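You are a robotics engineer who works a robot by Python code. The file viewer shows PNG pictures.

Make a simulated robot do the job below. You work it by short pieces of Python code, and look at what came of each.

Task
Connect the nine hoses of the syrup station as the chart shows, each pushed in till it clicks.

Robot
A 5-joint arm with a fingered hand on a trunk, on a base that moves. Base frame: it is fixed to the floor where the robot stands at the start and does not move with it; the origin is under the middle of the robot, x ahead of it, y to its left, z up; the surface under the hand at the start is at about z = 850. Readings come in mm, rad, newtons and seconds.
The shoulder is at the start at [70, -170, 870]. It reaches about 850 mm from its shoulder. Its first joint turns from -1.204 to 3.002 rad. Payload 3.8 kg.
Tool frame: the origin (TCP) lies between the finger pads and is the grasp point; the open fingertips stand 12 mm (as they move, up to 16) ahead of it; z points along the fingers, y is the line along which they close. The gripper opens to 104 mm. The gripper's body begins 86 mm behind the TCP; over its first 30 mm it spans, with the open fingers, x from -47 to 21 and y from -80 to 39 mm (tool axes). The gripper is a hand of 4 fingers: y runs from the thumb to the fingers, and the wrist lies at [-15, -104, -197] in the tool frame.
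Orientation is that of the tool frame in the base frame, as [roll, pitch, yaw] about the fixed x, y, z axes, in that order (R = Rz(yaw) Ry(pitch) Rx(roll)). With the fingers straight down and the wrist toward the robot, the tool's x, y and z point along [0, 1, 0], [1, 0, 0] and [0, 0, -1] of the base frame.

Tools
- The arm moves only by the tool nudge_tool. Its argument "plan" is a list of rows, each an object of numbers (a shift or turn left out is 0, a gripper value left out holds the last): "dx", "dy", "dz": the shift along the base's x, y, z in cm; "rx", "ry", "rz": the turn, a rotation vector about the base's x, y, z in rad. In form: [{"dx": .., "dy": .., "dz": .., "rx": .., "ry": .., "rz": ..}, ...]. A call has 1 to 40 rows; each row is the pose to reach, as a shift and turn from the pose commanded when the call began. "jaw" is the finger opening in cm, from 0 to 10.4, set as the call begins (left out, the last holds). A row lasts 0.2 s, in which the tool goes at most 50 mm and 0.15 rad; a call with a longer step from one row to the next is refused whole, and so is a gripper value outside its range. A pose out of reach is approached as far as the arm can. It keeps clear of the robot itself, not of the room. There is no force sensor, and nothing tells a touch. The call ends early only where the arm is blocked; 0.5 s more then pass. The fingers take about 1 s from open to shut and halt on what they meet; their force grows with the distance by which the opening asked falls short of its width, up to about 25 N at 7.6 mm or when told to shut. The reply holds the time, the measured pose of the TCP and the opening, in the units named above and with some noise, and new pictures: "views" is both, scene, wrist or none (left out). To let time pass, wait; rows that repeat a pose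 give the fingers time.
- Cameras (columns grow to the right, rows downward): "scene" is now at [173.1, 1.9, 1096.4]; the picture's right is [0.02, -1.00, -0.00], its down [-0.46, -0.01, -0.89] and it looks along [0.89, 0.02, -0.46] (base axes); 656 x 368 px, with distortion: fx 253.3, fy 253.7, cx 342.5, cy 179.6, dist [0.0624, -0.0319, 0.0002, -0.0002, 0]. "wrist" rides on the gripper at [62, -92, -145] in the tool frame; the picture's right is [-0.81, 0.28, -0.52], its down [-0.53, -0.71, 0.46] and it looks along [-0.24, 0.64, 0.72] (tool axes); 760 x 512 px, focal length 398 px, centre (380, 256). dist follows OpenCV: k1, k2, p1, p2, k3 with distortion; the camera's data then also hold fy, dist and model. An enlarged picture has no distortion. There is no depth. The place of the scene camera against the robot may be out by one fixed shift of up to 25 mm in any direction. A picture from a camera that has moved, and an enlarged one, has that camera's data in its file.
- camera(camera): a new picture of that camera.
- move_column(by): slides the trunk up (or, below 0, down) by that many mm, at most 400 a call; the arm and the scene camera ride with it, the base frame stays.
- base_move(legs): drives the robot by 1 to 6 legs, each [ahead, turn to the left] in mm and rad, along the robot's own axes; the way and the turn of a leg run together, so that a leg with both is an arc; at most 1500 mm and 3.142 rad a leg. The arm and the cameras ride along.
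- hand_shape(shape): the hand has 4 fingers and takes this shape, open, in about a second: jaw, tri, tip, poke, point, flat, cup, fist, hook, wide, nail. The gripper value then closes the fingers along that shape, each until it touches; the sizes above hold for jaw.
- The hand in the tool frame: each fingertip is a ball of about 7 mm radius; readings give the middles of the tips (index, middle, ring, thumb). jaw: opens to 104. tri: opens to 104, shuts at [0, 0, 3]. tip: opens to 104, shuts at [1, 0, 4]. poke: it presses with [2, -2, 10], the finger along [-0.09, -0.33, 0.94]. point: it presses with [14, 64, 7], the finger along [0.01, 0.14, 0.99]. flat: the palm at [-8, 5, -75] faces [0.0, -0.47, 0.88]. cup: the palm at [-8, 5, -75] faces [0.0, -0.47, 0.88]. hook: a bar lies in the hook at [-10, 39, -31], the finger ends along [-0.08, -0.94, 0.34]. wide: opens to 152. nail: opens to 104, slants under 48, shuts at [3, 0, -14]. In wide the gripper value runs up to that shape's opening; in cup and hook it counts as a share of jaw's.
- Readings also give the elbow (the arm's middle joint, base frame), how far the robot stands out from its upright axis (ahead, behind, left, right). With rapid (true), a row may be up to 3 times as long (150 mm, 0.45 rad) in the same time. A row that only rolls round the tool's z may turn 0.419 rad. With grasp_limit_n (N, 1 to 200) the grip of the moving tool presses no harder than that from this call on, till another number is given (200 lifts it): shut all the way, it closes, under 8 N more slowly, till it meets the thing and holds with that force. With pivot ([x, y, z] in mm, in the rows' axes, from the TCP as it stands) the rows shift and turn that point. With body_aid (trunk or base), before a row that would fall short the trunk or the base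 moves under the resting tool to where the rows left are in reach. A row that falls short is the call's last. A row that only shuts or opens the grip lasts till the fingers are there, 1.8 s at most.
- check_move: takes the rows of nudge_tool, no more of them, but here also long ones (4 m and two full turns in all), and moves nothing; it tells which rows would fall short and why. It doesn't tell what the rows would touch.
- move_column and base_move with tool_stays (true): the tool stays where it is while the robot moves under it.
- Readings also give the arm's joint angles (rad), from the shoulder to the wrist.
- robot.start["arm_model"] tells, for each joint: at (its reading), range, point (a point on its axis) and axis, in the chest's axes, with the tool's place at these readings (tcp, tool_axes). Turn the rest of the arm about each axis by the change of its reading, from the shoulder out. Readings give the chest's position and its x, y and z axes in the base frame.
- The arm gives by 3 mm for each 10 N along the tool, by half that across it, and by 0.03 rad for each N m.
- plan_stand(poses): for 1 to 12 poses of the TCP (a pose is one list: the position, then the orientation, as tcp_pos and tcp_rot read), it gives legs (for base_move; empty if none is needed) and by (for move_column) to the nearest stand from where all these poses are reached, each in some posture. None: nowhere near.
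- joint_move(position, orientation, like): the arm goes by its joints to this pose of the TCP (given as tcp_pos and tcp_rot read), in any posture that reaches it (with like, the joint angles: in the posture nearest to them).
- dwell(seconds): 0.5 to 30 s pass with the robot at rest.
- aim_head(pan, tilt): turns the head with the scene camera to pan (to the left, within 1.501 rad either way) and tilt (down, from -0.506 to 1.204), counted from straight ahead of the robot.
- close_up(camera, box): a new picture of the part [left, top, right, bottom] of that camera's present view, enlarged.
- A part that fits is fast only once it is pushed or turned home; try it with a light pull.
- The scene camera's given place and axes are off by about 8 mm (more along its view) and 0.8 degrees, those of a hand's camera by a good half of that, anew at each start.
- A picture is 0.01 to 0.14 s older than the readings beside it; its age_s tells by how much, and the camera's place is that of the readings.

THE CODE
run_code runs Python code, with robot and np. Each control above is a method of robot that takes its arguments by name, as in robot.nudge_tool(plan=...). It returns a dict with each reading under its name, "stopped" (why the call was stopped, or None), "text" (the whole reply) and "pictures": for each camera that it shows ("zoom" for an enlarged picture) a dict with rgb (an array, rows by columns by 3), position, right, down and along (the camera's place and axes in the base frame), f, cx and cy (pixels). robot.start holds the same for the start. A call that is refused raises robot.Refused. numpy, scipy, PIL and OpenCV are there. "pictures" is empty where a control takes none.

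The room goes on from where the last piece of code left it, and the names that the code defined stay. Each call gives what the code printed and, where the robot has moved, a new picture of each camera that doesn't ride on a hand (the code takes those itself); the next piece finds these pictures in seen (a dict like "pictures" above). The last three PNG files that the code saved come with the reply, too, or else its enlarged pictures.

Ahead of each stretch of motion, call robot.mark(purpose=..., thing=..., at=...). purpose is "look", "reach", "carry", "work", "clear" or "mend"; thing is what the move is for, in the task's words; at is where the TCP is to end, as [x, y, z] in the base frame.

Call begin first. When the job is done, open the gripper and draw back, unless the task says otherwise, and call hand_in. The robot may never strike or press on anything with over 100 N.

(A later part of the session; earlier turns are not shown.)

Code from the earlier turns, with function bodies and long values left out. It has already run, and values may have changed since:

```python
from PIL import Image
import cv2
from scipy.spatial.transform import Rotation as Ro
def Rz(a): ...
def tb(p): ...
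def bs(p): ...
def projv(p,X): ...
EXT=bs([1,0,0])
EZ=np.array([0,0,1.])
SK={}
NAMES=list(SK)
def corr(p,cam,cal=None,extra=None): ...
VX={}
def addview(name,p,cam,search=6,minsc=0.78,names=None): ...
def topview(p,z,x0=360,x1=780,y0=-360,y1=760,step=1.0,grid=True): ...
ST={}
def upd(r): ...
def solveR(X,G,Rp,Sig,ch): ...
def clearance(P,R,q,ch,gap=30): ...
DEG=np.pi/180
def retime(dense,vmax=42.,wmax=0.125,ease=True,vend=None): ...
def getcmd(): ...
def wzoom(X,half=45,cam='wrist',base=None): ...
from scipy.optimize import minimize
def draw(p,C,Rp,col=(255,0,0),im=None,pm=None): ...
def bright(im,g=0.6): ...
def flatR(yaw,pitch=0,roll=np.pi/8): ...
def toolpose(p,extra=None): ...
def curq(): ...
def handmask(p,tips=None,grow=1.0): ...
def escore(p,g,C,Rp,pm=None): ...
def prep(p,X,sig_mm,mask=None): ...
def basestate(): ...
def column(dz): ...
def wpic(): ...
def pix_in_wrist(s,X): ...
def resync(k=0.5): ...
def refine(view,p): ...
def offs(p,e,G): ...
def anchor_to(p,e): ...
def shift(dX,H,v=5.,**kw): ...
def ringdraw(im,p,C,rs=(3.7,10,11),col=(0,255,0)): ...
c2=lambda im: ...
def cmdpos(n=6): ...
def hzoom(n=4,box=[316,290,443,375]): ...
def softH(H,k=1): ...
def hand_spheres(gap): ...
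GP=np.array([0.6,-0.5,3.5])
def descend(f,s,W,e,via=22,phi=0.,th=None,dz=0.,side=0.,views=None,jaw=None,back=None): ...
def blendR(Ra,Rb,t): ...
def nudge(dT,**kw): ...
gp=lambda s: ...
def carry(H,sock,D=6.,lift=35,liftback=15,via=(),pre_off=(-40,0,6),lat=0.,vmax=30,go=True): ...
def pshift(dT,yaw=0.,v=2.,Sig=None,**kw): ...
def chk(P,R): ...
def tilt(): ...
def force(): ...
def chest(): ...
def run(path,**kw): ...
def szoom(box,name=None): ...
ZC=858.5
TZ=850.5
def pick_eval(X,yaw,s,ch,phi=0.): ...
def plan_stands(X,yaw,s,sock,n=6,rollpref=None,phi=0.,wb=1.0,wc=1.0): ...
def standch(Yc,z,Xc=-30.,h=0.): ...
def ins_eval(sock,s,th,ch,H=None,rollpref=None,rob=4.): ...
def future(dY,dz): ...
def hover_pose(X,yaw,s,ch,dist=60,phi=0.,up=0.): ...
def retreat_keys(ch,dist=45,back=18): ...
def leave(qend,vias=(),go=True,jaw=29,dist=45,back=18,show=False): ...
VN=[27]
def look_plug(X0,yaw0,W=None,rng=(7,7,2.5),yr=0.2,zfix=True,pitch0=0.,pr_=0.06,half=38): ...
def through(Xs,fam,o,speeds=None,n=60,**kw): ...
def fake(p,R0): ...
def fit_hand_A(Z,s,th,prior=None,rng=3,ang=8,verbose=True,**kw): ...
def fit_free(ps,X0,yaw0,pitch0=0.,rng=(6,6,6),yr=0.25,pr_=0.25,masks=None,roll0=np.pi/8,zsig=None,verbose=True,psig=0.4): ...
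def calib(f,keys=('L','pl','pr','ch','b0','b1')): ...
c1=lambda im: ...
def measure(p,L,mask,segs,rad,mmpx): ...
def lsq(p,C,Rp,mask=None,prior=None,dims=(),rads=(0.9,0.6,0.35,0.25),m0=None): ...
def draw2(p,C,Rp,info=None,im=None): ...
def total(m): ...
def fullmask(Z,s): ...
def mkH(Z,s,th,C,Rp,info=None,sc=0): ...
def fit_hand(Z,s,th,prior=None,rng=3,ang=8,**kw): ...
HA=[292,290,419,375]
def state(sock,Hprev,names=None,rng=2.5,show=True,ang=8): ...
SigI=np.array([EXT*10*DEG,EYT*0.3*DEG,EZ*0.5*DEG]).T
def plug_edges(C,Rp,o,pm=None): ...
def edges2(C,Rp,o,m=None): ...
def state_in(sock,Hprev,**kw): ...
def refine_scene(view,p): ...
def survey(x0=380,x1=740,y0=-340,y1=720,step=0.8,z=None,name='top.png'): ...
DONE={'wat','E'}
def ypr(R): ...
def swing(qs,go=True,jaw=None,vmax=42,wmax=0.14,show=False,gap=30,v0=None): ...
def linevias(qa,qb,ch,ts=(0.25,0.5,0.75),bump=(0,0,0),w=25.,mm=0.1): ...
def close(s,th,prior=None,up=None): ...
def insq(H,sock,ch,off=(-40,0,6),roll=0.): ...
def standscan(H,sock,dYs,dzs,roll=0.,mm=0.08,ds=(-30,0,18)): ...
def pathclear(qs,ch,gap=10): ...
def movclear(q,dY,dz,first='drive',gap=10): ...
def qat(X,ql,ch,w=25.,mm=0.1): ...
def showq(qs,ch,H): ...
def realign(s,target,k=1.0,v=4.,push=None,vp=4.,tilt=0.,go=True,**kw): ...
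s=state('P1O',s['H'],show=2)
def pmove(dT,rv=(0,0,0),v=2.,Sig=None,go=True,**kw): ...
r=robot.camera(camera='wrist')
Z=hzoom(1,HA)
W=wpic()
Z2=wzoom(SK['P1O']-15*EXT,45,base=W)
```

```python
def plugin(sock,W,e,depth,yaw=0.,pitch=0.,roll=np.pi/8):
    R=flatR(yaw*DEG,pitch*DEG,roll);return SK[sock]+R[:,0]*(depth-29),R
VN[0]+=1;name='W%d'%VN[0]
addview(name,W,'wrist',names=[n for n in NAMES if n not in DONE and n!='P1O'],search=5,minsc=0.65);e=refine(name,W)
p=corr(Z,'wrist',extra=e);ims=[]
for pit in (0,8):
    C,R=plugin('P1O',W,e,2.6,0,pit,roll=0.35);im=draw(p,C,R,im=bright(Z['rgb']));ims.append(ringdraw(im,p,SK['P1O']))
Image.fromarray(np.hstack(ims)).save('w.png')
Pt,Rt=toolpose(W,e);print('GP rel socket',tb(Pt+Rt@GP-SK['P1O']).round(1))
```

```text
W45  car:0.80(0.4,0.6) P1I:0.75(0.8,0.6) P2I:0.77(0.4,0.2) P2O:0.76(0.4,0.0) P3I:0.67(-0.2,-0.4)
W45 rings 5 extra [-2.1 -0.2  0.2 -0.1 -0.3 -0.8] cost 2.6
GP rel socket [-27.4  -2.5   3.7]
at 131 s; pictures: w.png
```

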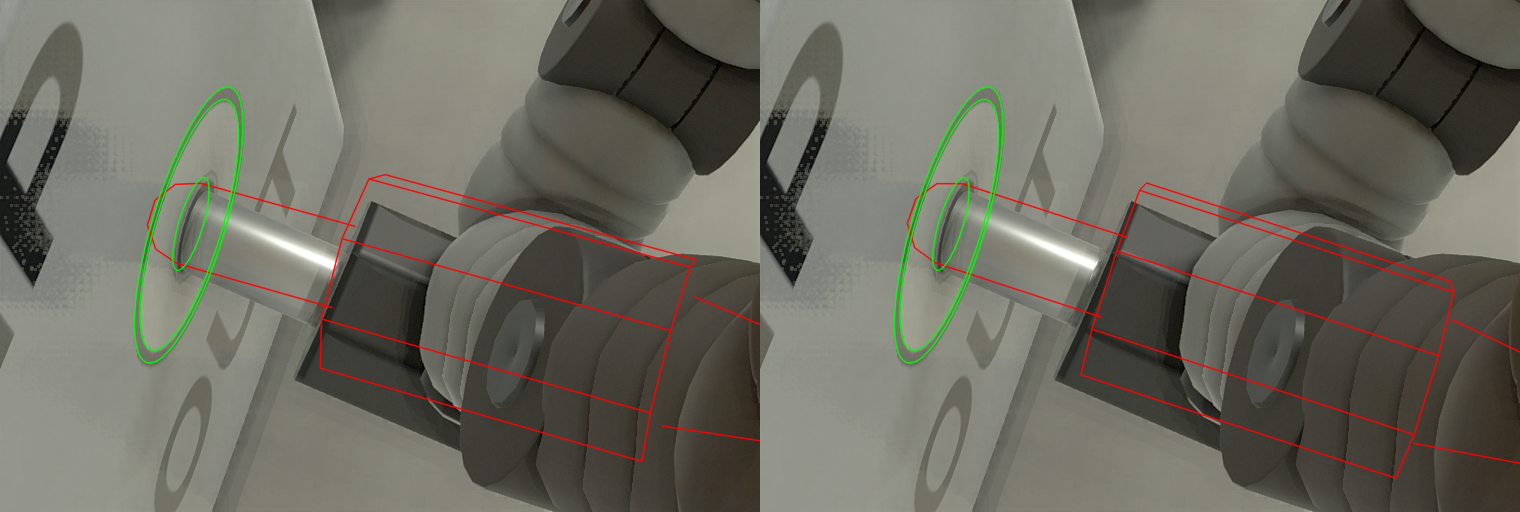

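```python
m=np.ones(p['rgb'].shape[:2],np.uint8);cv2.fillPoly(m,[np.array([[450,0],[760,0],[760,512],[450,512],[450,430],[412,385],[412,280],[440,230]])],0)
cv2.fillPoly(m,[np.array([[0,0],[225,0],[222,170],[185,290],[150,512],[0,512]])],0);m=m.astype(np.float32)
def fitin(p,sock,m,x0s,lim=0.6):
    def pose(y):
        R=flatR(y[1]*DEG*3,y[2]*DEG*3,y[3]*0.12);return SK[sock]+bs([0,y[4],y[5]])+R[:,0]*(y[0]-29),R
    out=[]
    g=[prep(p,SK[sock]-26*EXT,sg,m) for sg in (0.35,0.12)]
    for x0 in x0s:
        y=np.array(x0,float)
        for gg,st in zip(g,(0.6,0.3)):
            cost=lambda y:-escore(p,gg,*pose(y))+0.05*(y[4]**2+y[5]**2)/lim**2
            r=minimize(cost,y,method='Nelder-Mead',options=dict(initial_simplex=np.vstack([y,y+np.eye(6)*st]),xatol=0.02,fatol=2e-4,maxfev=500));y=r.x
        out.append((r.fun,y))
    out.sort(key=lambda t:t[0])
    for c,y in out[:5]:print('%.2f depth %.1f yaw %.1f pitch %.1f roll %.1f off %.1f %.1f'%(-c,y[0],y[1]*3,y[2]*3,y[3]*0.12/DEG,y[4],y[5]),'centre',tb(pose(y)[0]-SK[sock]).round(1))
    return pose(out[0][1])
C,R=fitin(p,'P1O',m,[[3.5,ya,pi,ro,0,0] for ya in (-2,-1,0) for pi in (2,4,5.5) for ro in (0,2.2,4.4)])
Image.fromarray(draw(p,C,R,im=bright(Z['rgb']))).save('w.png')
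```

```text
1.06 depth 3.7 yaw -4.0 pitch 12.8 roll -12.7 off 0.4 -0.0 centre [-24.6   2.1  -5.6]
1.05 depth 3.8 yaw -3.9 pitch 12.8 roll -12.7 off 0.4 -0.3 centre [-24.5   2.   -5.9]
1.05 depth 3.7 yaw -3.9 pitch 12.8 roll -12.7 off 0.4 0.0 centre [-24.6   2.1  -5.5]
1.04 depth 3.7 yaw -4.2 pitch 12.8 roll 32.4 off 0.4 0.2 centre [-24.6   2.2  -5.4]
1.03 depth 3.7 yaw -4.3 pitch 13.0 roll 32.3 off 0.2 -0.4 centre [-24.5   2.   -6. ]
at 131 s; pictures: w.png
```

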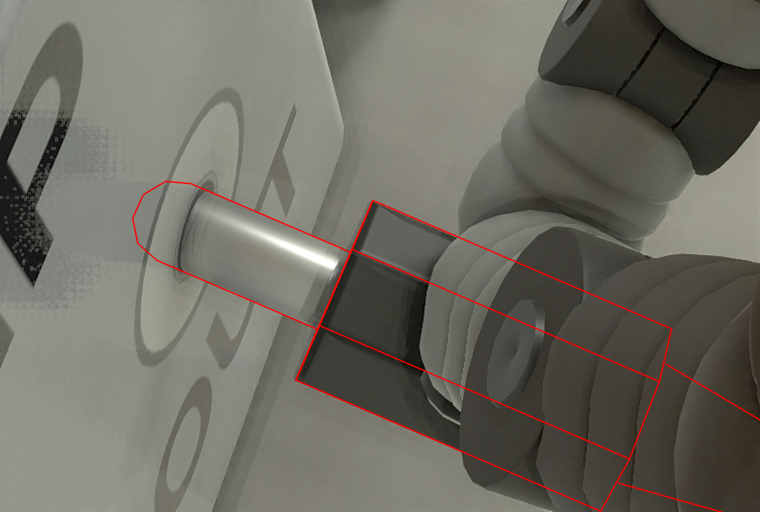

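```python
print(ST['tips'],ST['gap'])
r=robot.dwell(seconds=0.5);upd(r);print(ST['tips'],ST['gap'],force())
Z=hzoom(1,HA);Image.fromarray(draw(p,C,R,im=bright(Z['rgb']))).save('w.png')
for t_ in np.array(ST['tips']):print(tb(Pt+Rt@t_-SK['P1O']).round(1))
```

```text
[[  1.5   3.1   0.3]
 [ -7.8  -2.6 -59.1]
 [-24.8  -4.7 -64.8]
 [  1.3  -7.   -0.5]] 9.3
[[  0.   10.    3.7]
 [ -9.2  -4.4 -47. ]
 [-25.5  -6.1 -55.2]
 [  0.2  -8.3   3.5]] 2.3 2.1
[-27.7 -12.7   1.1]
[-61.6  -6.8  42. ]
[-79.9  -5.1  41.1]
[-27.8   5.1   5.1]
at 132 s; pictures: scene, w.png
```

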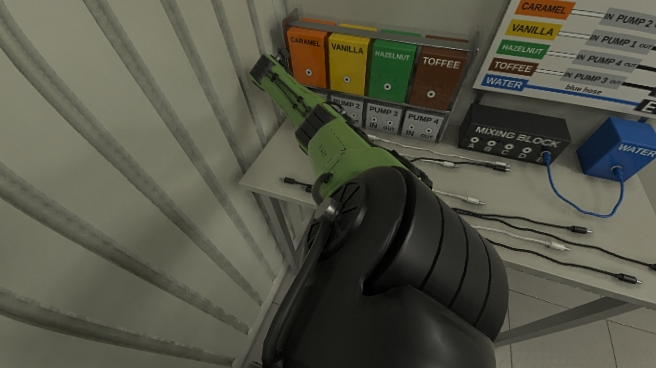

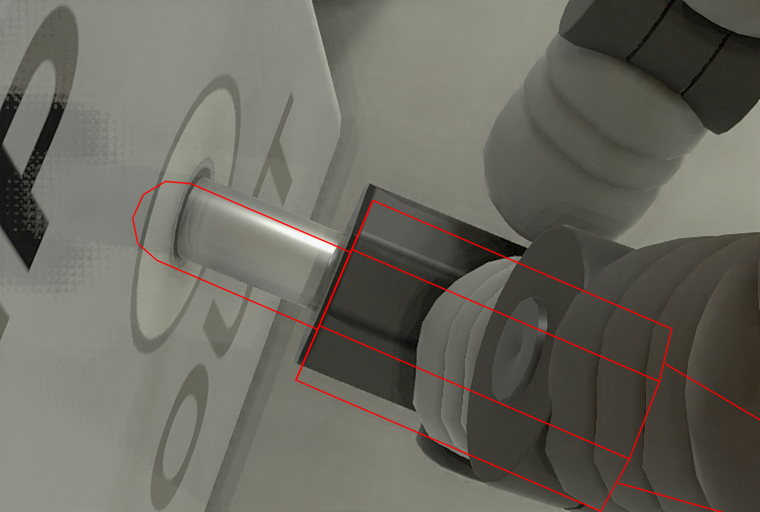

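```python
robot.mark(purpose='mend',thing='grip the black plug hanging in PUMP 1 OUT again',at=[float(v) for v in ST['P']-10*EZ])
Pc,Rc=getcmd();q=solveR(Pc+Rc@GP+1.5*EZ,GP,Rc,SigI,chest());run([q]*3,jaw=28)
def viewin(sock,x0s=None,poly=None,box=None):
    W=wpic();Z=hzoom(1,box or HA);VN[0]+=1;name='W%d'%VN[0]
    addview(name,W,'wrist',names=[n for n in NAMES if n not in DONE and n!=sock],search=5,minsc=0.65);e=refine(name,W)
    p=corr(Z,'wrist',extra=e);Pt,Rt=toolpose(W,e);print('GP rel socket',tb(Pt+Rt@GP-SK[sock]).round(1))
    return W,Z,e,p
W,Z,e,p=viewin('P1O')
Image.fromarray(np.hstack([W['rgb'],ringdraw(draw(p,C,R,im=bright(Z['rgb'])),p,SK['P1O'])])).save('w.png')
```

```text
t 132.9 tcp [699.8 607.2 902.2] err [ 0.5 -0.2 -1.5] [ 4.  5. -2.] gap 24.3 trunk+0 stopped: None
   push 0 N, side lean 0.0
W46  car:0.75(2.0,-1.6) P1I:0.75(2.6,-2.0) P2I:0.76(1.6,-2.2) P2O:0.77(1.0,-2.4)
W46 rings 4 extra [-1.   1.3 -0.2  0.3 -2.4  0.8] cost 4.2
GP rel socket [-27.7  -1.9   3.8]
at 133 s; pictures: scene, w.png
```

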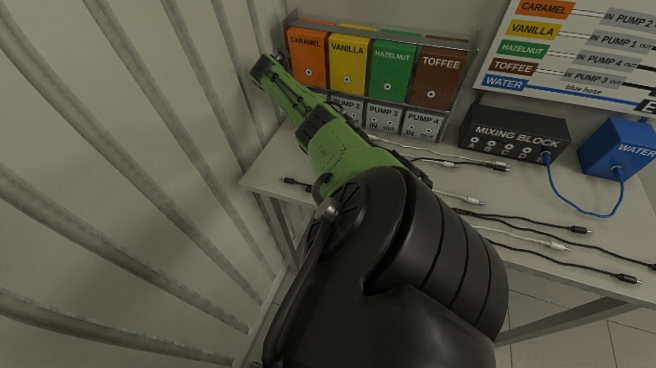

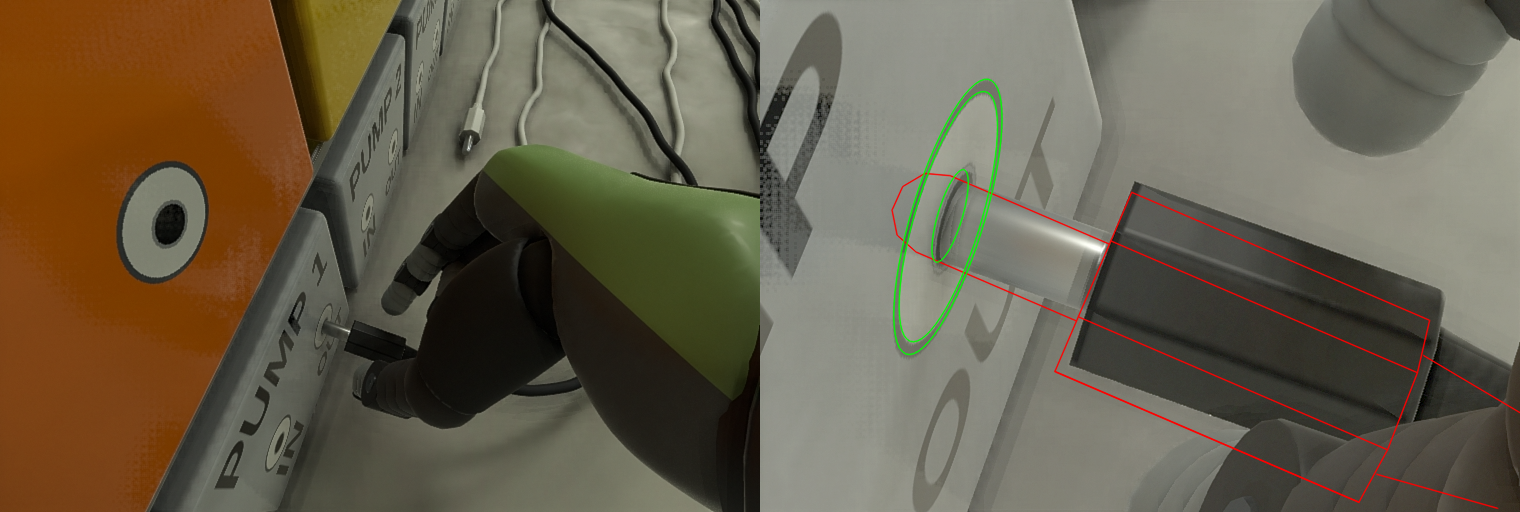

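```python
W,Z,e,p=viewin('P1O')
m=np.ones(p['rgb'].shape[:2],np.uint8);cv2.fillPoly(m,[np.array([[350,512],[440,425],[520,410],[640,425],[760,385],[760,512]])],0)
cv2.fillPoly(m,[np.array([[0,0],[225,0],[222,170],[185,290],[150,512],[0,512]])],0);m=m.astype(np.float32)
C,R=fitin(p,'P1O',m,[[3.,ya,pi,ro,0,0] for ya in (-1,0,1) for pi in (2,4) for ro in (0,2.2,4.4)])
Image.fromarray(draw(p,C,R,im=bright(Z['rgb']))).save('w.png')
```

```text
W47  car:0.75(2.0,-1.6) P1I:0.75(2.6,-2.0) P2I:0.77(1.6,-2.2) P2O:0.77(1.0,-2.4) P3I:0.65(0.0,-2.8)
W47 rings 5 extra [-0.9  1.4  0.   0.3 -2.4  0.8] cost 4.3
GP rel socket [-27.7  -1.9   3.8]
1.47 depth 3.5 yaw -0.2 pitch 12.0 roll 30.5 off 0.3 -0.0 centre [-25.    0.4  -5.3]
1.47 depth 3.4 yaw -0.3 pitch 11.8 roll 31.0 off 0.4 0.2 centre [-25.    0.5  -5.1]
1.47 depth 3.4 yaw -0.4 pitch 11.9 roll 30.7 off 0.3 0.1 centre [-25.    0.4  -5.2]
1.46 depth 3.5 yaw -0.1 pitch 12.0 roll 30.2 off 0.3 -0.1 centre [-25.    0.3  -5.4]
1.43 depth 3.5 yaw -0.4 pitch 11.9 roll -12.1 off 0.3 -0.1 centre [-25.    0.4  -5.4]
at 133 s; pictures: w.png
```

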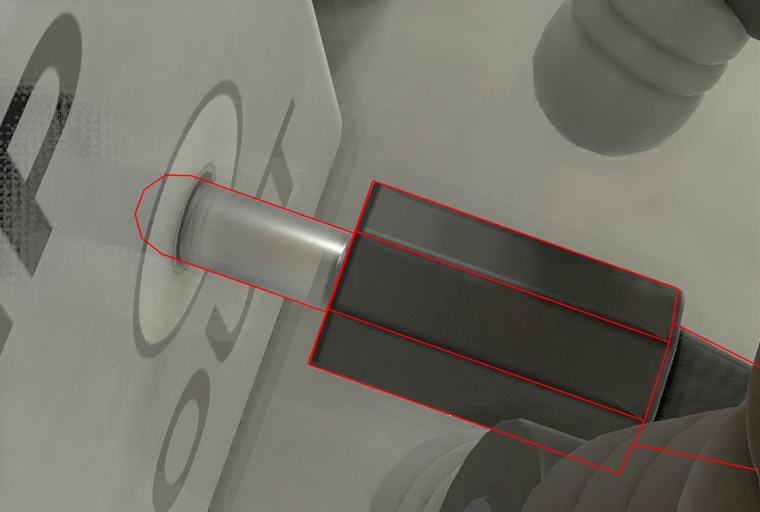

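```python
pmove([-0.3,0.7,-10.7],v=4)
W,Z,e,p=viewin('P1O')
im1=draw(p,C,R,im=bright(Z['rgb']))
Image.fromarray(im1).save('w.png')
```

```text
u [0.05 0.   0.  ] q [ 0.66  0.88  0.7  -1.69  2.69] (27.9, 'cam', 'rack')
t 134.0 tcp [698.8 608.9 891.2] err [-0.2  0.8 -1.8] [ 3. -1.  1.] gap 24.7 trunk+0 stopped: None
   push -0 N, side lean -0.1
W48  car:0.74(0.4,-0.8) P1I:0.73(1.2,-2.2) P2I:0.75(-0.4,-2.0) P2O:0.75(-1.2,-2.0) P3I:0.68(-1.8,-2.0)
W48 rings 5 extra [-0.6  1.  -0.7  0.8 -1.  -0.1] cost 4.2
GP rel socket [-27.5  -1.9  -6.9]
at 134 s; pictures: scene, w.png
```

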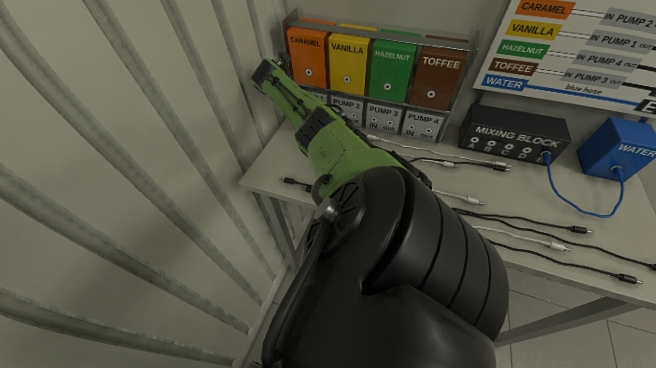

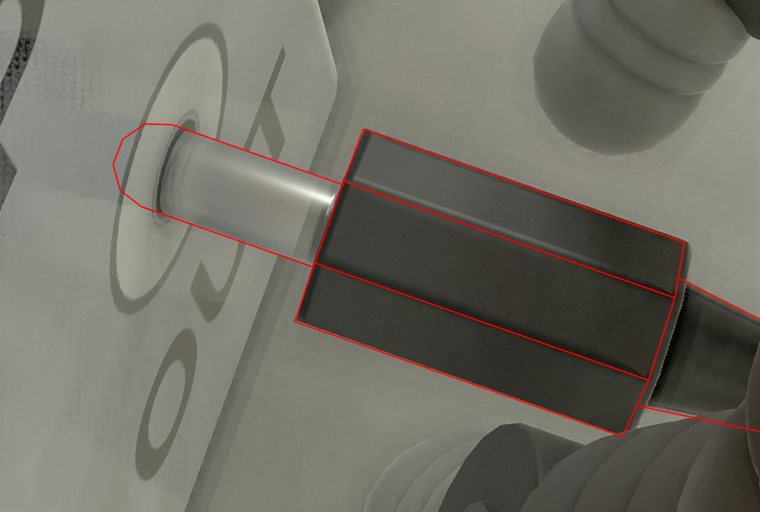

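```python
pmove([0,0.5,0.3],rv=(0,-10,0),v=4,go=False)
Pc,Rc=getcmd();print('theta now',np.arcsin(Rc[:,2]@EXT)/DEG, tb(Rc[:,1]))
```

```text
u [0.31 0.   0.01] q [ 0.48  0.88  0.92 -1.69  2.88] (33.4, 'idxDIP', 'rack')
theta now 31.104008331423596 [ 0.015 -0.979 -0.205]
at 134 s; pictures: none, as the robot has not moved
```

```python
Pc,Rc=getcmd();Xp0=Pc+Rc@GP
dense=[solveR(Xp0+bs([0,0.5,0.3])*t,GP,Ro.from_rotvec(bs([0,-9,0])*DEG*t).as_matrix()@Rc,SigI,chest()) for t in np.linspace(0,1,8)]
run(retime(dense,vmax=10,wmax=0.09,ease=False))
q=dense[-1];run([q]*4,jaw=0)
W,Z,e,p=viewin('P1O')
m=handmask(Z).astype(np.uint8);uv=projv(p,SK['P1O']);cv2.fillPoly(m,[np.array([[0,0],[uv[0]+50,0],[uv[0]+40,uv[1]-45],[uv[0],uv[1]+60],[uv[0]-60,512],[0,512]]).astype(np.int32)],0);m=m.astype(np.float32)
C,R=fitin(p,'P1O',m,[[3.5,ya,pi,ro,0,0] for ya in (-1,1) for pi in (3,4) for ro in (0,2.2,4.4)])
Image.fromarray(draw(p,C,R,im=bright(Z['rgb']))).save('w.png')
```

```text
t 134.9 tcp [697.3 609.4 891.4] err [-1.3  0.9 -1.5] [-1.  5.  3.] gap 24.7 trunk+0 stopped: None
   push 0 N, side lean 0.0
t 136.8 tcp [697.7 609.1 891. ] err [-0.9  0.6 -1.9] [-1.  5.  3.] gap 9.1 trunk+0 stopped: None
   push -1 N, side lean -0.0
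W49  car:0.69(1.8,-1.4) P1I:0.74(3.2,-2.0) P2I:0.78(1.8,-2.0) P2O:0.76(1.4,-2.0) P3I:0.78(0.8,-2.2)
W49 rings 5 extra [-2.3  2.2 -1.1  0.7 -2.2  0.7] cost 13.0
GP rel socket [-27.9  -1.1  -6.6]
0.94 depth 3.2 yaw 1.8 pitch 9.3 roll 32.3 off 0.2 -0.0 centre [-25.4  -0.5  -4.2]
0.93 depth 3.0 yaw 1.4 pitch 7.7 roll -10.2 off 0.2 -0.1 centre [-25.8  -0.4  -3.6]
0.93 depth 3.3 yaw 2.0 pitch 9.5 roll -10.5 off 0.2 -0.0 centre [-25.4  -0.6  -4.3]
0.92 depth 3.4 yaw 2.3 pitch 10.3 roll -10.4 off 0.3 -0.1 centre [-25.2  -0.7  -4.6]
0.92 depth 3.4 yaw 2.4 pitch 10.4 roll 34.5 off 0.3 -0.0 centre [-25.2  -0.8  -4.7]
at 137 s; pictures: scene, w.png
```

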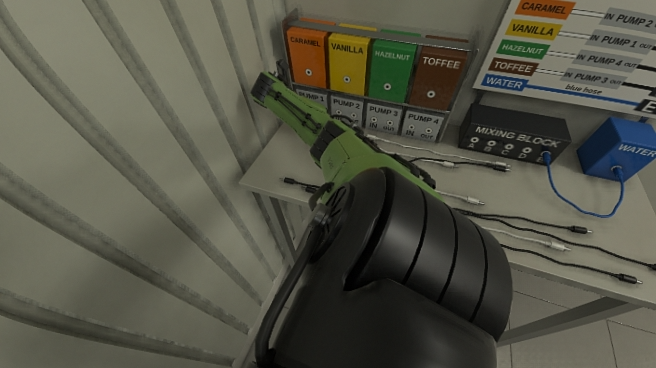

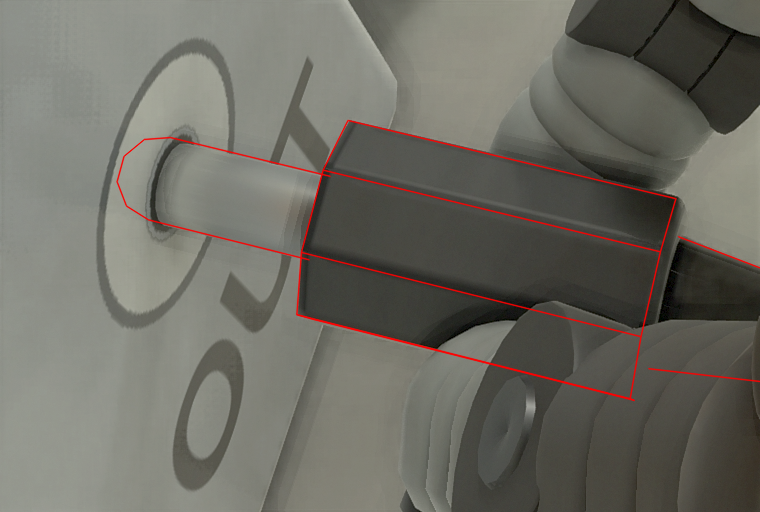

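```python
robot.mark(purpose='work',thing='push black hose plug into PUMP 1 OUT',at=[float(v) for v in ST['P']+15*EXT+5*EZ])
pmove([4,0.8,4.8],rv=(0,8,-1),v=2.5)
def seein(sock,d0,pit=(0,1.5),ya=(-0.5,0.5),show=True,box=None):
    W,Z,e,p=viewin(sock,box=box)
    m=handmask(Z).astype(np.uint8);uv=projv(p,SK[sock]);cv2.fillPoly(m,[np.array([[0,0],[uv[0]+45,0],[uv[0]+30,uv[1]-45],[uv[0]-5,uv[1]+60],[uv[0]-60,512],[0,512]]).astype(np.int32)],0);m=m.astype(np.float32)
    C,R=fitin(p,sock,m,[[d,y_,pi,ro,0,0] for d in np.atleast_1d(d0) for y_ in ya for pi in pit for ro in (0,2.2,4.4)])
    if show:Image.fromarray(np.hstack([W['rgb'],draw(p,C,R,im=bright(Z['rgb']))])).save('w.png')
    return C,R
C,R=seein('P1O',7)
```

```text
u [-0.11 -0.   -0.  ] q [ 0.67  0.88  0.7  -1.69  2.72] (25.7, 'cam', 'rack')
t 138.0 tcp [701.  608.3 897.7] err [-2.  -1.1 -0.3] [-3.  8. -4.] gap 8.8 trunk+0 stopped: None
   push 4 N, side lean -0.0
W50  car:0.73(1.8,-1.0) P1I:0.70(2.4,-3.4) P2I:0.73(-0.2,-3.6) P2O:0.72(-1.6,-3.8)
W50 rings 4 extra [-0.4 -0.7  0.2  0.5 -2.4 -0.1] cost 4.0
GP rel socket [-25.2  -1.   -1.7]
0.98 depth 6.1 yaw 1.9 pitch 0.1 roll 30.6 off -0.1 0.1 centre [-22.9  -0.8   0.1]
0.98 depth 6.1 yaw 1.9 pitch -0.3 roll 30.5 off -0.1 0.1 centre [-22.9  -0.8   0.2]
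0.95 depth 6.3 yaw 2.3 pitch 1.0 roll 33.4 off -0.1 -0.0 centre [-22.7  -1.   -0.4]
0.95 depth 6.3 yaw 2.3 pitch 1.1 roll -11.6 off -0.1 -0.0 centre [-22.7  -1.   -0.5]
0.95 depth 6.3 yaw 2.3 pitch 1.0 roll -11.6 off -0.1 0.0 centre [-22.7  -1.   -0.4]
at 138 s; pictures: scene, w.png
```

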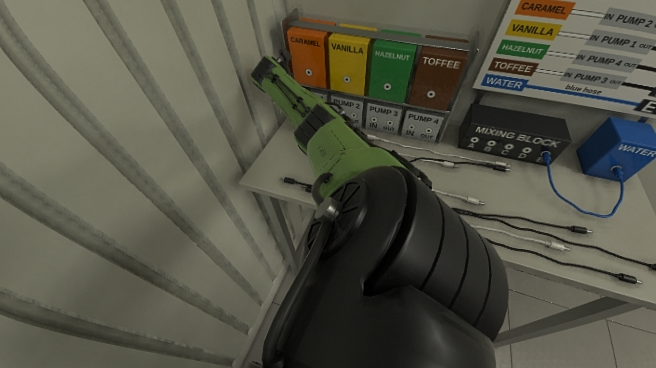

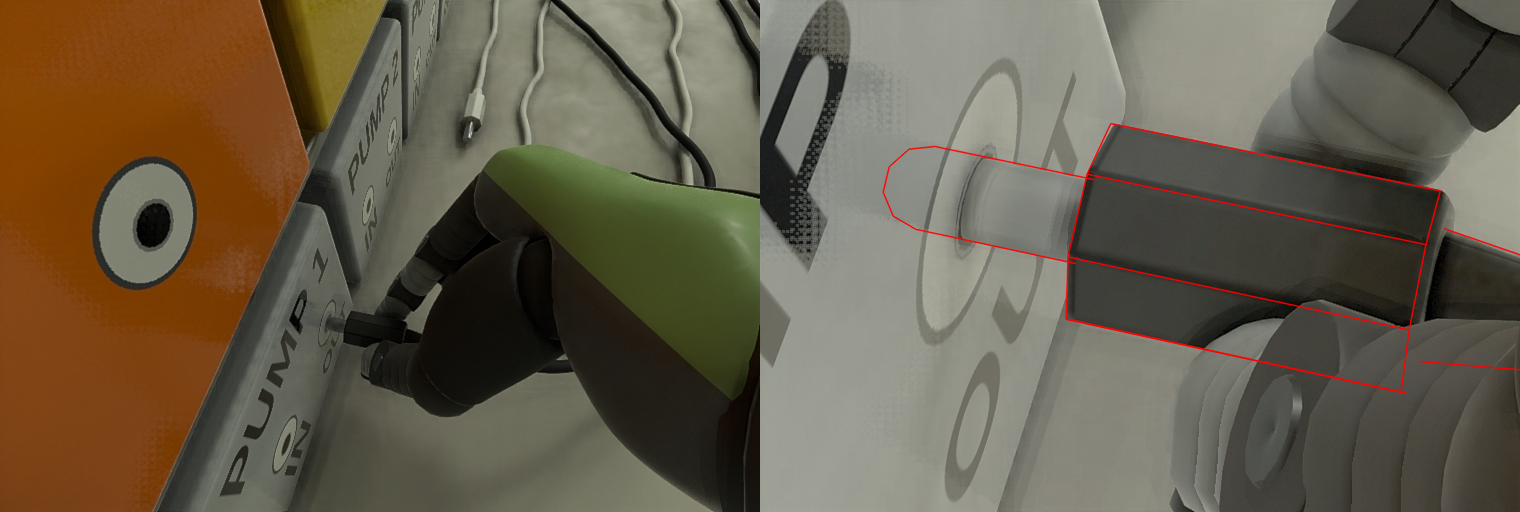

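```python
pmove([17,1.0,0.3],v=4)
C,R=seein('P1O',(13,16))
```

```text
u [ 0.27 -0.    0.01] q [ 0.73  0.9   0.59 -1.59  2.71] (8.7, 'cam', 'rack')
t 139.5 tcp [712.3 610.4 895.8] err [-7.7  0.2 -2.5] [-7. 11. -1.] gap 8.0 trunk+0 stopped: None
   push 16 N, side lean -0.2
W51  car:0.72(2.6,-1.0) P1I:0.68(3.2,-2.2) P2I:0.72(1.0,-2.2) P2O:0.66(-0.2,-2.4)
W51 rings 4 extra [ 1.3  1.9 -0.4  0.6 -3.3 -0.6] cost 5.5
GP rel socket [-13.4   1.2  -1.8]
0.60 depth 16.1 yaw 1.2 pitch 4.1 roll 32.0 off -0.0 0.0 centre [-12.8  -0.3  -0.9]
0.60 depth 16.0 yaw 0.8 pitch 3.4 roll 28.0 off -0.2 0.1 centre [-12.9  -0.4  -0.6]
0.60 depth 16.1 yaw 1.1 pitch 3.5 roll 32.1 off -0.0 -0.0 centre [-12.9  -0.3  -0.8]
0.60 depth 16.0 yaw 1.6 pitch 5.6 roll 32.6 off -0.0 -0.1 centre [-12.9  -0.4  -1.3]
0.59 depth 16.3 yaw 2.3 pitch 8.4 roll -9.3 off 0.0 -0.1 centre [-12.6  -0.5  -1.9]
at 139 s; pictures: scene, w.png
```

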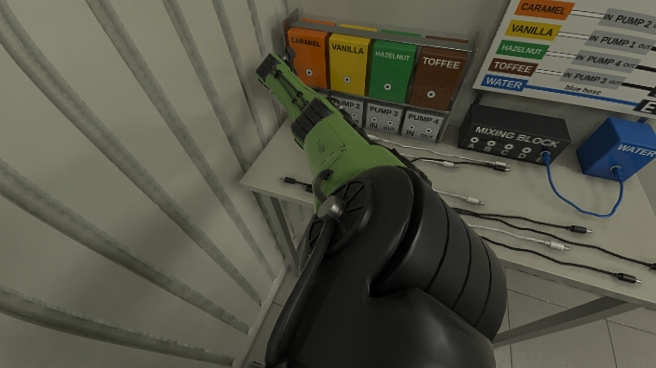

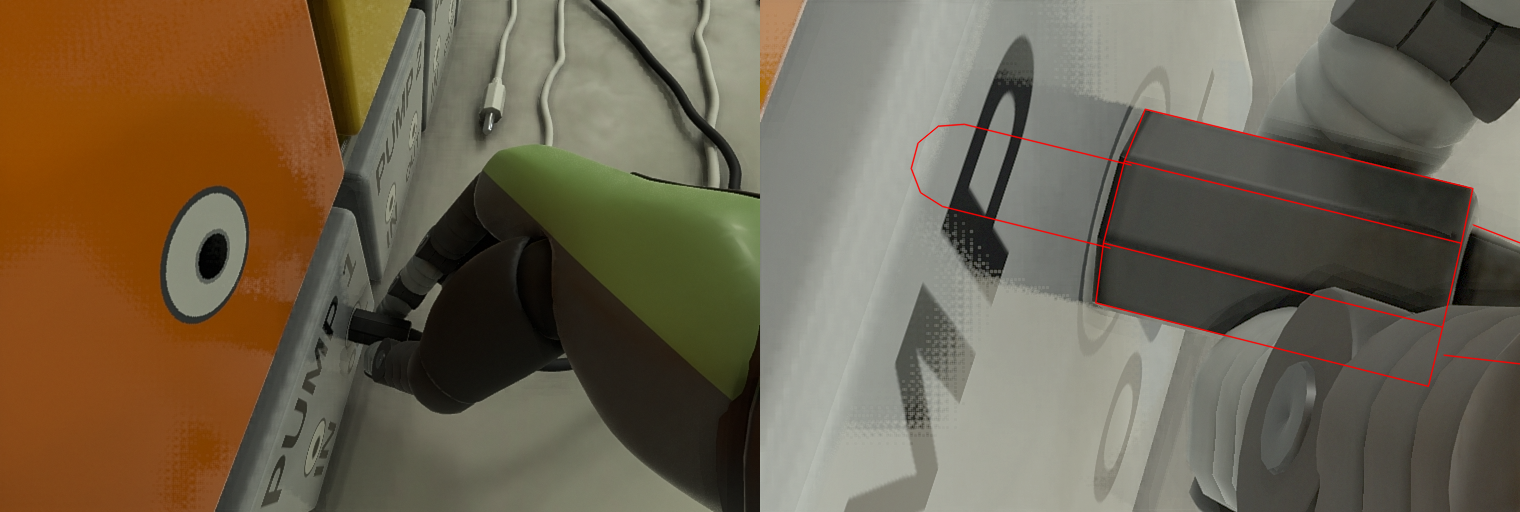

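```python
pmove([-11,-0.5,0],v=4)
C,R=seein('P1O',(16,),pit=(0,),ya=(0,))
```

```text
u [-0.16 -0.   -0.  ] q [ 0.69  0.89  0.66 -1.65  2.72] (19.7, 'cam', 'rack')
t 140.4 tcp [710.  610.1 895.2] err [ 1.1  0.3 -3.1] [ 0.  3. -2.] gap 7.8 trunk+0 stopped: None
   push -10 N, side lean 0.3
W52  car:0.75(0.8,-0.6) P1I:0.72(1.4,-0.8) P2I:0.76(-0.2,-2.2) P2O:0.69(-1.6,-2.8)
W52 rings 4 extra [-1.3  1.1  1.1  0.4 -1.2 -0.2] cost 3.8
GP rel socket [-15.5   0.5  -2.5]
0.59 depth 15.2 yaw 0.5 pitch 0.3 roll 32.1 off -0.1 -0.0 centre [-13.8  -0.2  -0.1]
0.57 depth 15.8 yaw 1.1 pitch 2.1 roll -7.8 off 0.1 -0.1 centre [-13.2  -0.2  -0.6]
0.44 depth 16.0 yaw -0.0 pitch -0.1 roll 20.5 off -0.1 -0.0 centre [-13.   -0.1   0. ]
at 140 s; pictures: scene, w.png
```

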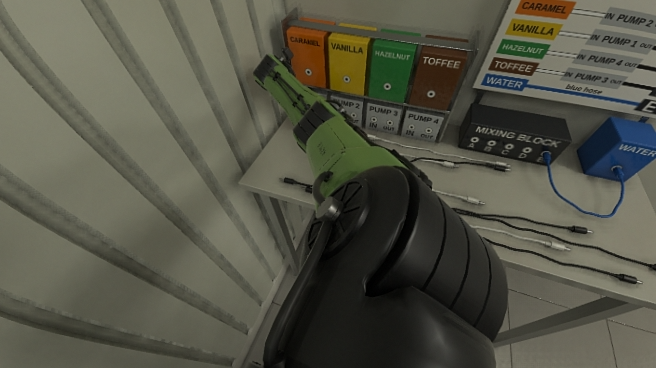

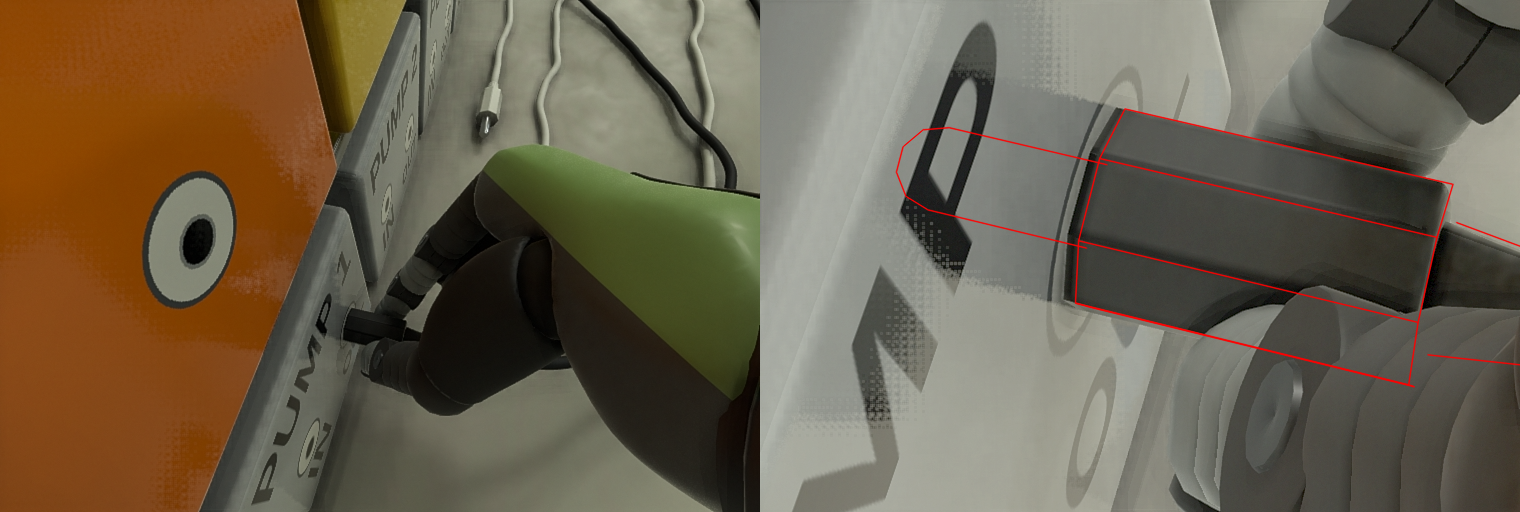

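```python
DONE.add('P1O');ROUTE={'k1':'P1O'}
tl=survey()
W=wpic();e=VX['W%d'%(VN[0]-1)] if 'W%d'%(VN[0]-1) in VX else None
def wtop(W,e,z=None,x0=380,x1=740,y0=-340,y1=720,step=0.8,name='wtop.png'):
    im=np.ascontiguousarray(bright(topview(corr(W,'wrist',extra=e),TZ+5 if z is None else z,x0,x1,y0,y1,step,grid=False),0.75))
    for Y in range(int(np.ceil(y0/50)*50),int(y1)+1,50):
        u=int(round((y1-Y)/step));cv2.putText(im,str(Y),(u-12,18),0,0.38,(255,255,0),1)
        for X in range(int(np.ceil(x0/50)*50),int(x1)+1,50):cv2.circle(im,(u,int(round((x1-X)/step))),1,(255,0,0),-1)
    for X in range(int(np.ceil(x0/50)*50),int(x1)+1,50):
        v=int(round((x1-X)/step));cv2.putText(im,str(X),(2,v+4),0,0.38,(255,255,0),1)
    Image.fromarray(im).save(name)
wtop(W,e)
```

```text
survey rings 13 [ 0.4 -1.3 -0.4  3.9 -1.9 -1.1] pixel->table: X=740-0.8*v, Y=720-0.8*u
at 140 s; pictures: top.png, wtop.png
```

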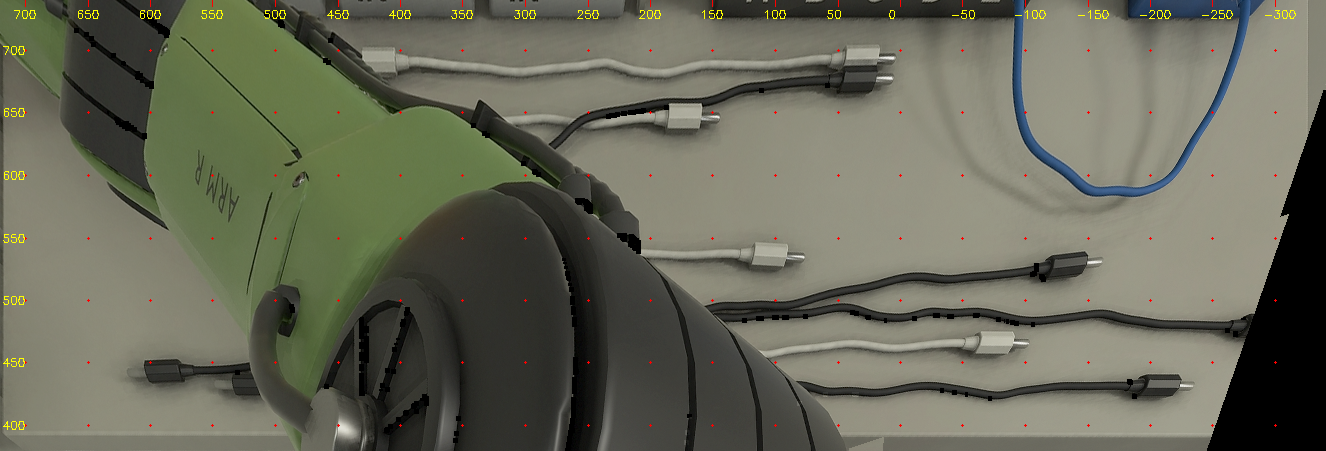

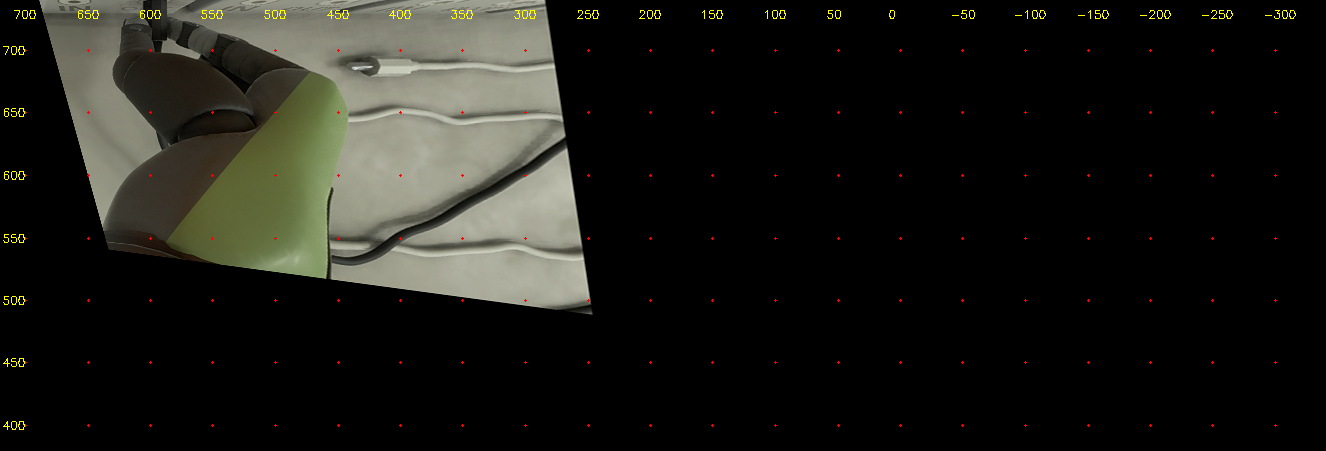

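```python
def pickmap(X,yaw,s,Ys,zs,phi=0.,Xc=None):
    Xc=basestate()[0] if Xc is None else Xc
    print('      '+' '.join('%4d'%y for y in Ys))
    for z in zs:
        row=[]
        for y in Ys:
            r=pick_eval(X,yaw,s,standch(y,z,Xc),phi);row.append('   .' if r is None or r['cost']>9.9 else '%4.1f'%r['cost'])
        print('%5d '%z+' '.join(row))
Ys=np.arange(-175,400,35);zs=np.arange(1484,1170,-30)
print(basestate(),chest()[0][2])
pickmap([548,492],np.pi/2,1,Ys,zs);pickmap([648,560],np.pi/2,1,Ys,zs)
```

```text
(np.float64(-22.406982029382913), np.float64(226.6383399964245), np.float64(0.006339761988646941)) 1245.3
      -175 -140 -105  -70  -35    0   35   70  105  140  175  210  245  280  315  350  385
 1484    .    .    .    .    .    .    .    .    .    .    .    .    .    .    .    .    .
 1454    .    .    .    .    .    .    .    .    .    .    .    .    .    .    .    .    .
 1424    .    .    .    .    .    .  8.0  7.1  7.7  9.6    .    .    .    .    .    .    .
 1394    .    .    .    .  7.5  4.0  2.6  2.3  3.0  4.9  8.2    .    .    .    .    .    .
 1364    .    .    .  6.2  2.0  0.5  0.1  0.2  0.6  1.9    .    .    .    .    .    .    .
 1334    .    .  6.7  1.4  0.0  0.4  0.7  0.4  0.4    .    .    .    .    .    .    .    .
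 1304    .  9.6  1.9  0.0  1.8  3.7  3.8    .    .    .    .    .    .    .    .    .    .
 1274    .  4.1  0.0  2.4  7.6    .    .    .    .    .    .    .    .    .    .    .    .
 1244  9.5  1.0  1.1  8.9    .    .    .    .    .    .    .    .    .    .    .    .    .
 1214  5.1  0.0  4.7    .    .    .    .    .    .    .    .    .    .    .    .    .    .
 1184  2.4  0.5  9.6    .    .    .    .    .    .    .    .    .    .    .    .    .    .
      -175 -140 -105  -70  -35    0   35   70  105  140  175  210  245  280  315  350  385
 1484    .    .    .    .    .    .    .    .    .    .    .    .    .    .  5.9    .    .
 1454    .    .    .    .    .    .    .    .    .    .    .  0.0  0.6  2.6  6.6    .    .
 1424    .    .    .    .    .    .    .    .    .  1.9  0.9  0.1  0.3  2.3  6.7    .    .
 1394    .    .    .    .    .    .    .    .  5.4  4.1  2.1  0.4  0.1  2.3    .    .    .
 1364    .    .    .    .    .    .    .    .  9.8  7.0  3.5  0.8    .    .    .    .    .
 1334    .    .    .    .    .    .    .    .    .    .  5.2    .    .    .    .    .    .
 1304    .    .    .    .    .    .    .    .    .    .    .    .    .    .    .    .    .
 1274    .    .    .    .    .    .    .    .    .    .    .    .    .    .    .    .    .
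 1244    .    .    .    .  9.9    .    .    .    .    .    .    .    .    .    .    .    .
 1214    .    .    .    .    .    .    .    .    .    .    .    .    .    .    .    .    .
 1184    .    .    .    .    .    .    .    .    .    .    .    .    .    .    .    .    .
at 140 s; pictures: none, as the robot has not moved
```

```python
robot.mark(purpose='clear',thing='black hose plug in PUMP 1 OUT',at=[float(v) for v in ST['P']+bs([-40,0,40])])
r=leave(None,jaw=29,show=True)
W0=wpic()
Image.fromarray(W0['rgb']).save('w.png')
```

```text
rows 2 min clear (20.0, 'wrist', 'left') min margin 0.06
[709 610 898] [694 609 913] [669 607 935]
t 142.6 tcp [669.7 608.2 933.8] err [ 0.5  1.4 -1.2] [ 1.  1. -3.] gap 30.8 trunk+0 stopped: None
   push -1 N, side lean -0.0
at 143 s; pictures: scene, w.png
```

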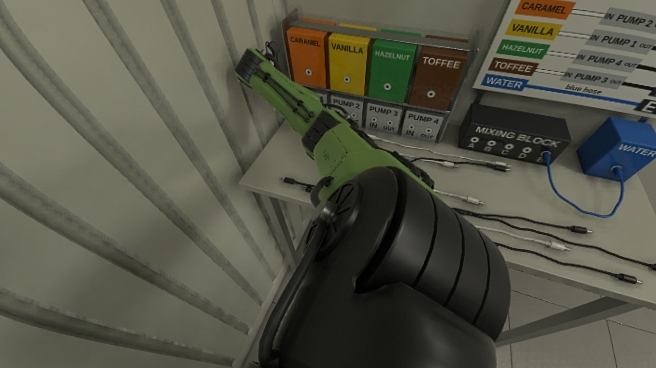

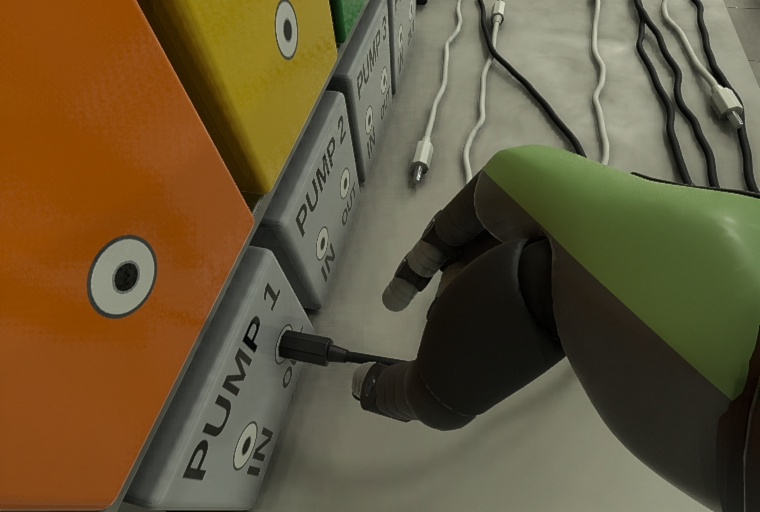

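```python
THING='white hose plug (second from the back, left end)'
robot.mark(purpose='reach',thing=THING,at=[float(v) for v in bs([648,557,ZC+3])])
column(160)
W1=wpic()
hov,fin=hover_pose([648,560],np.pi/2,1,chest(),dist=60,up=15);print(tb(hov['P']),hov['q'].round(2),fin['q'].round(2))
vs=linevias(curq(),hov['q'],chest(),bump=(-10,0,15))
swing(vs+[hov['q']],go=False)
Image.fromarray(W1['rgb']).save('w.png')
```

```text
t 145.2 chest z 1406.3 tcp [ 669.4  607.5 1092.4] tcp-cmd (array([-0.5,  1.4, -2.3]), array([-1.,  1., -0.])) None
[648.443 521.783 926.375] [-0.77  1.21  1.36 -0.49  2.7 ] [-0.33  0.89  1.01 -0.34  2.24]
rows 15 min clear (25.3, 'wrist', 'left') min margin 0.06
[ 668  602 1089] [ 655  580 1056] [ 651  574 1041] [ 652  559 1019] [ 660  543 1000] [641 544 969] [639 530 937] [648 522 926]
at 145 s; pictures: scene, w.png
```

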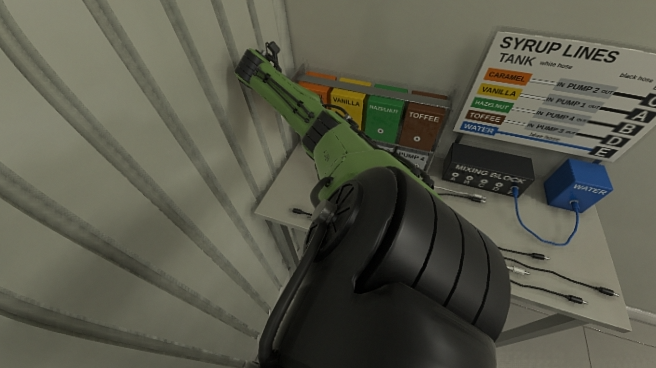

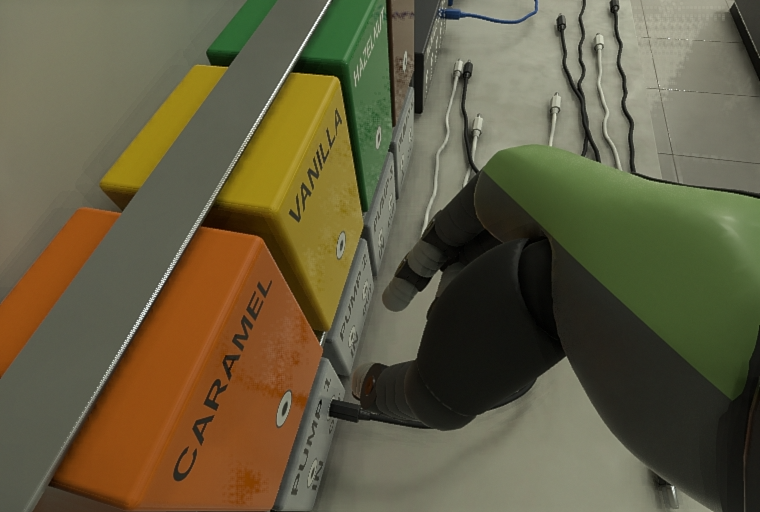

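```python
r=swing(vs+[hov['q']])
f=look_plug([648,560],np.pi/2);
Image.fromarray(np.hstack([f['W']['rgb'],f['im']])).save('w.png');wtop(f['W'],f['e'],y0=300)
```

```text
rows 15 min clear (25.3, 'wrist', 'left') min margin 0.06
t 148.5 tcp [648. 523. 926.] err [-0.5  1.1 -0.4] [2. 2. 1.] gap 30.8 trunk+0 stopped: None
   push -0 N, side lean -0.1
W54  van:0.83(1.0,1.6) P1I:0.83(-0.2,2.6) P2I:0.85(0.8,2.8)
W54 rings 3 extra [-0.1  1.6 -1.6 -1.5 -0.5 -0.8] cost 1.7
plug at [647.4 554.5 858.6] yaw 91.2 pitch 2.9 roll 21.9 score 1.44
at 149 s; pictures: scene, w.png, wtop.png
```

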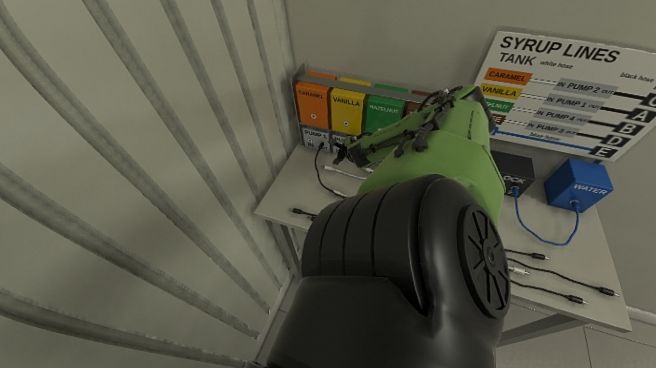

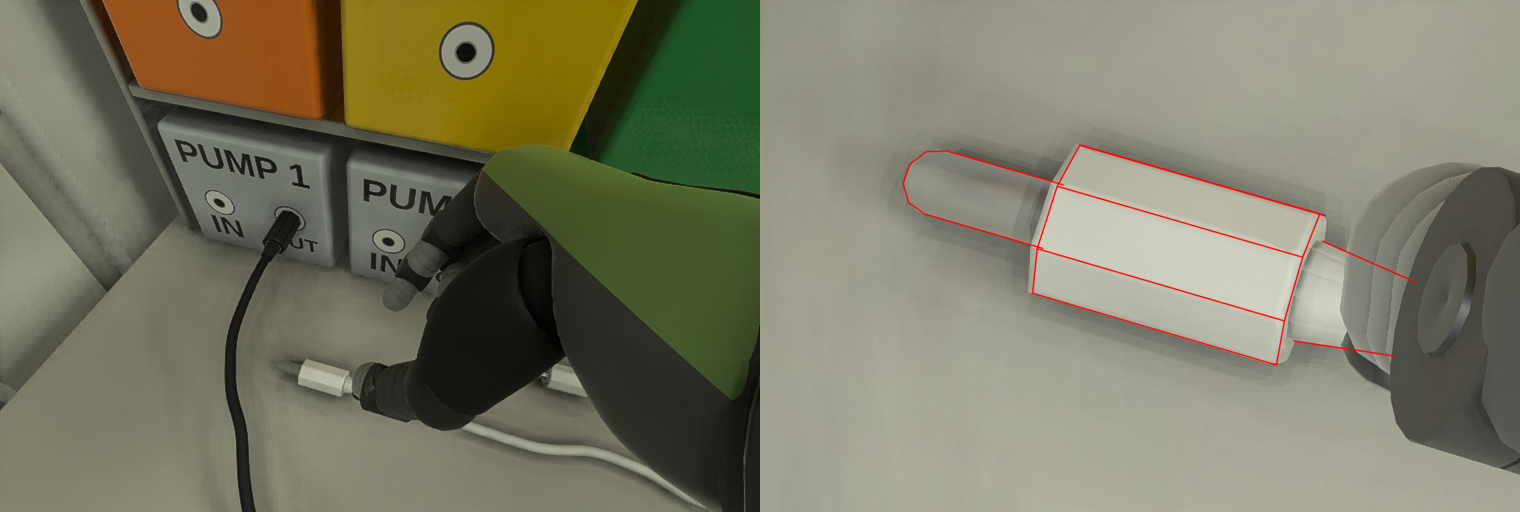

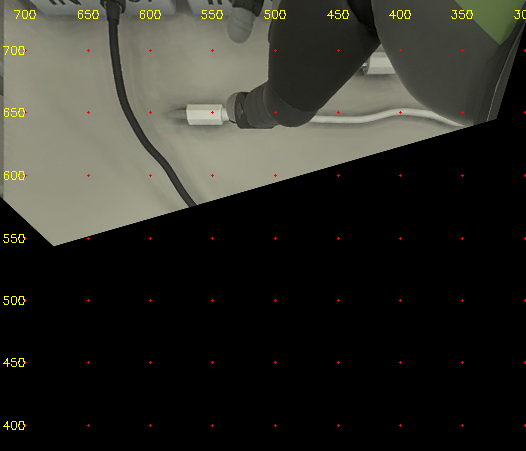

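```python
Zs=szoom([285,135,395,225]);Image.fromarray(bright(Zs['rgb'])).save('z.png')
```

```text
at 149 s; pictures: z.png
```

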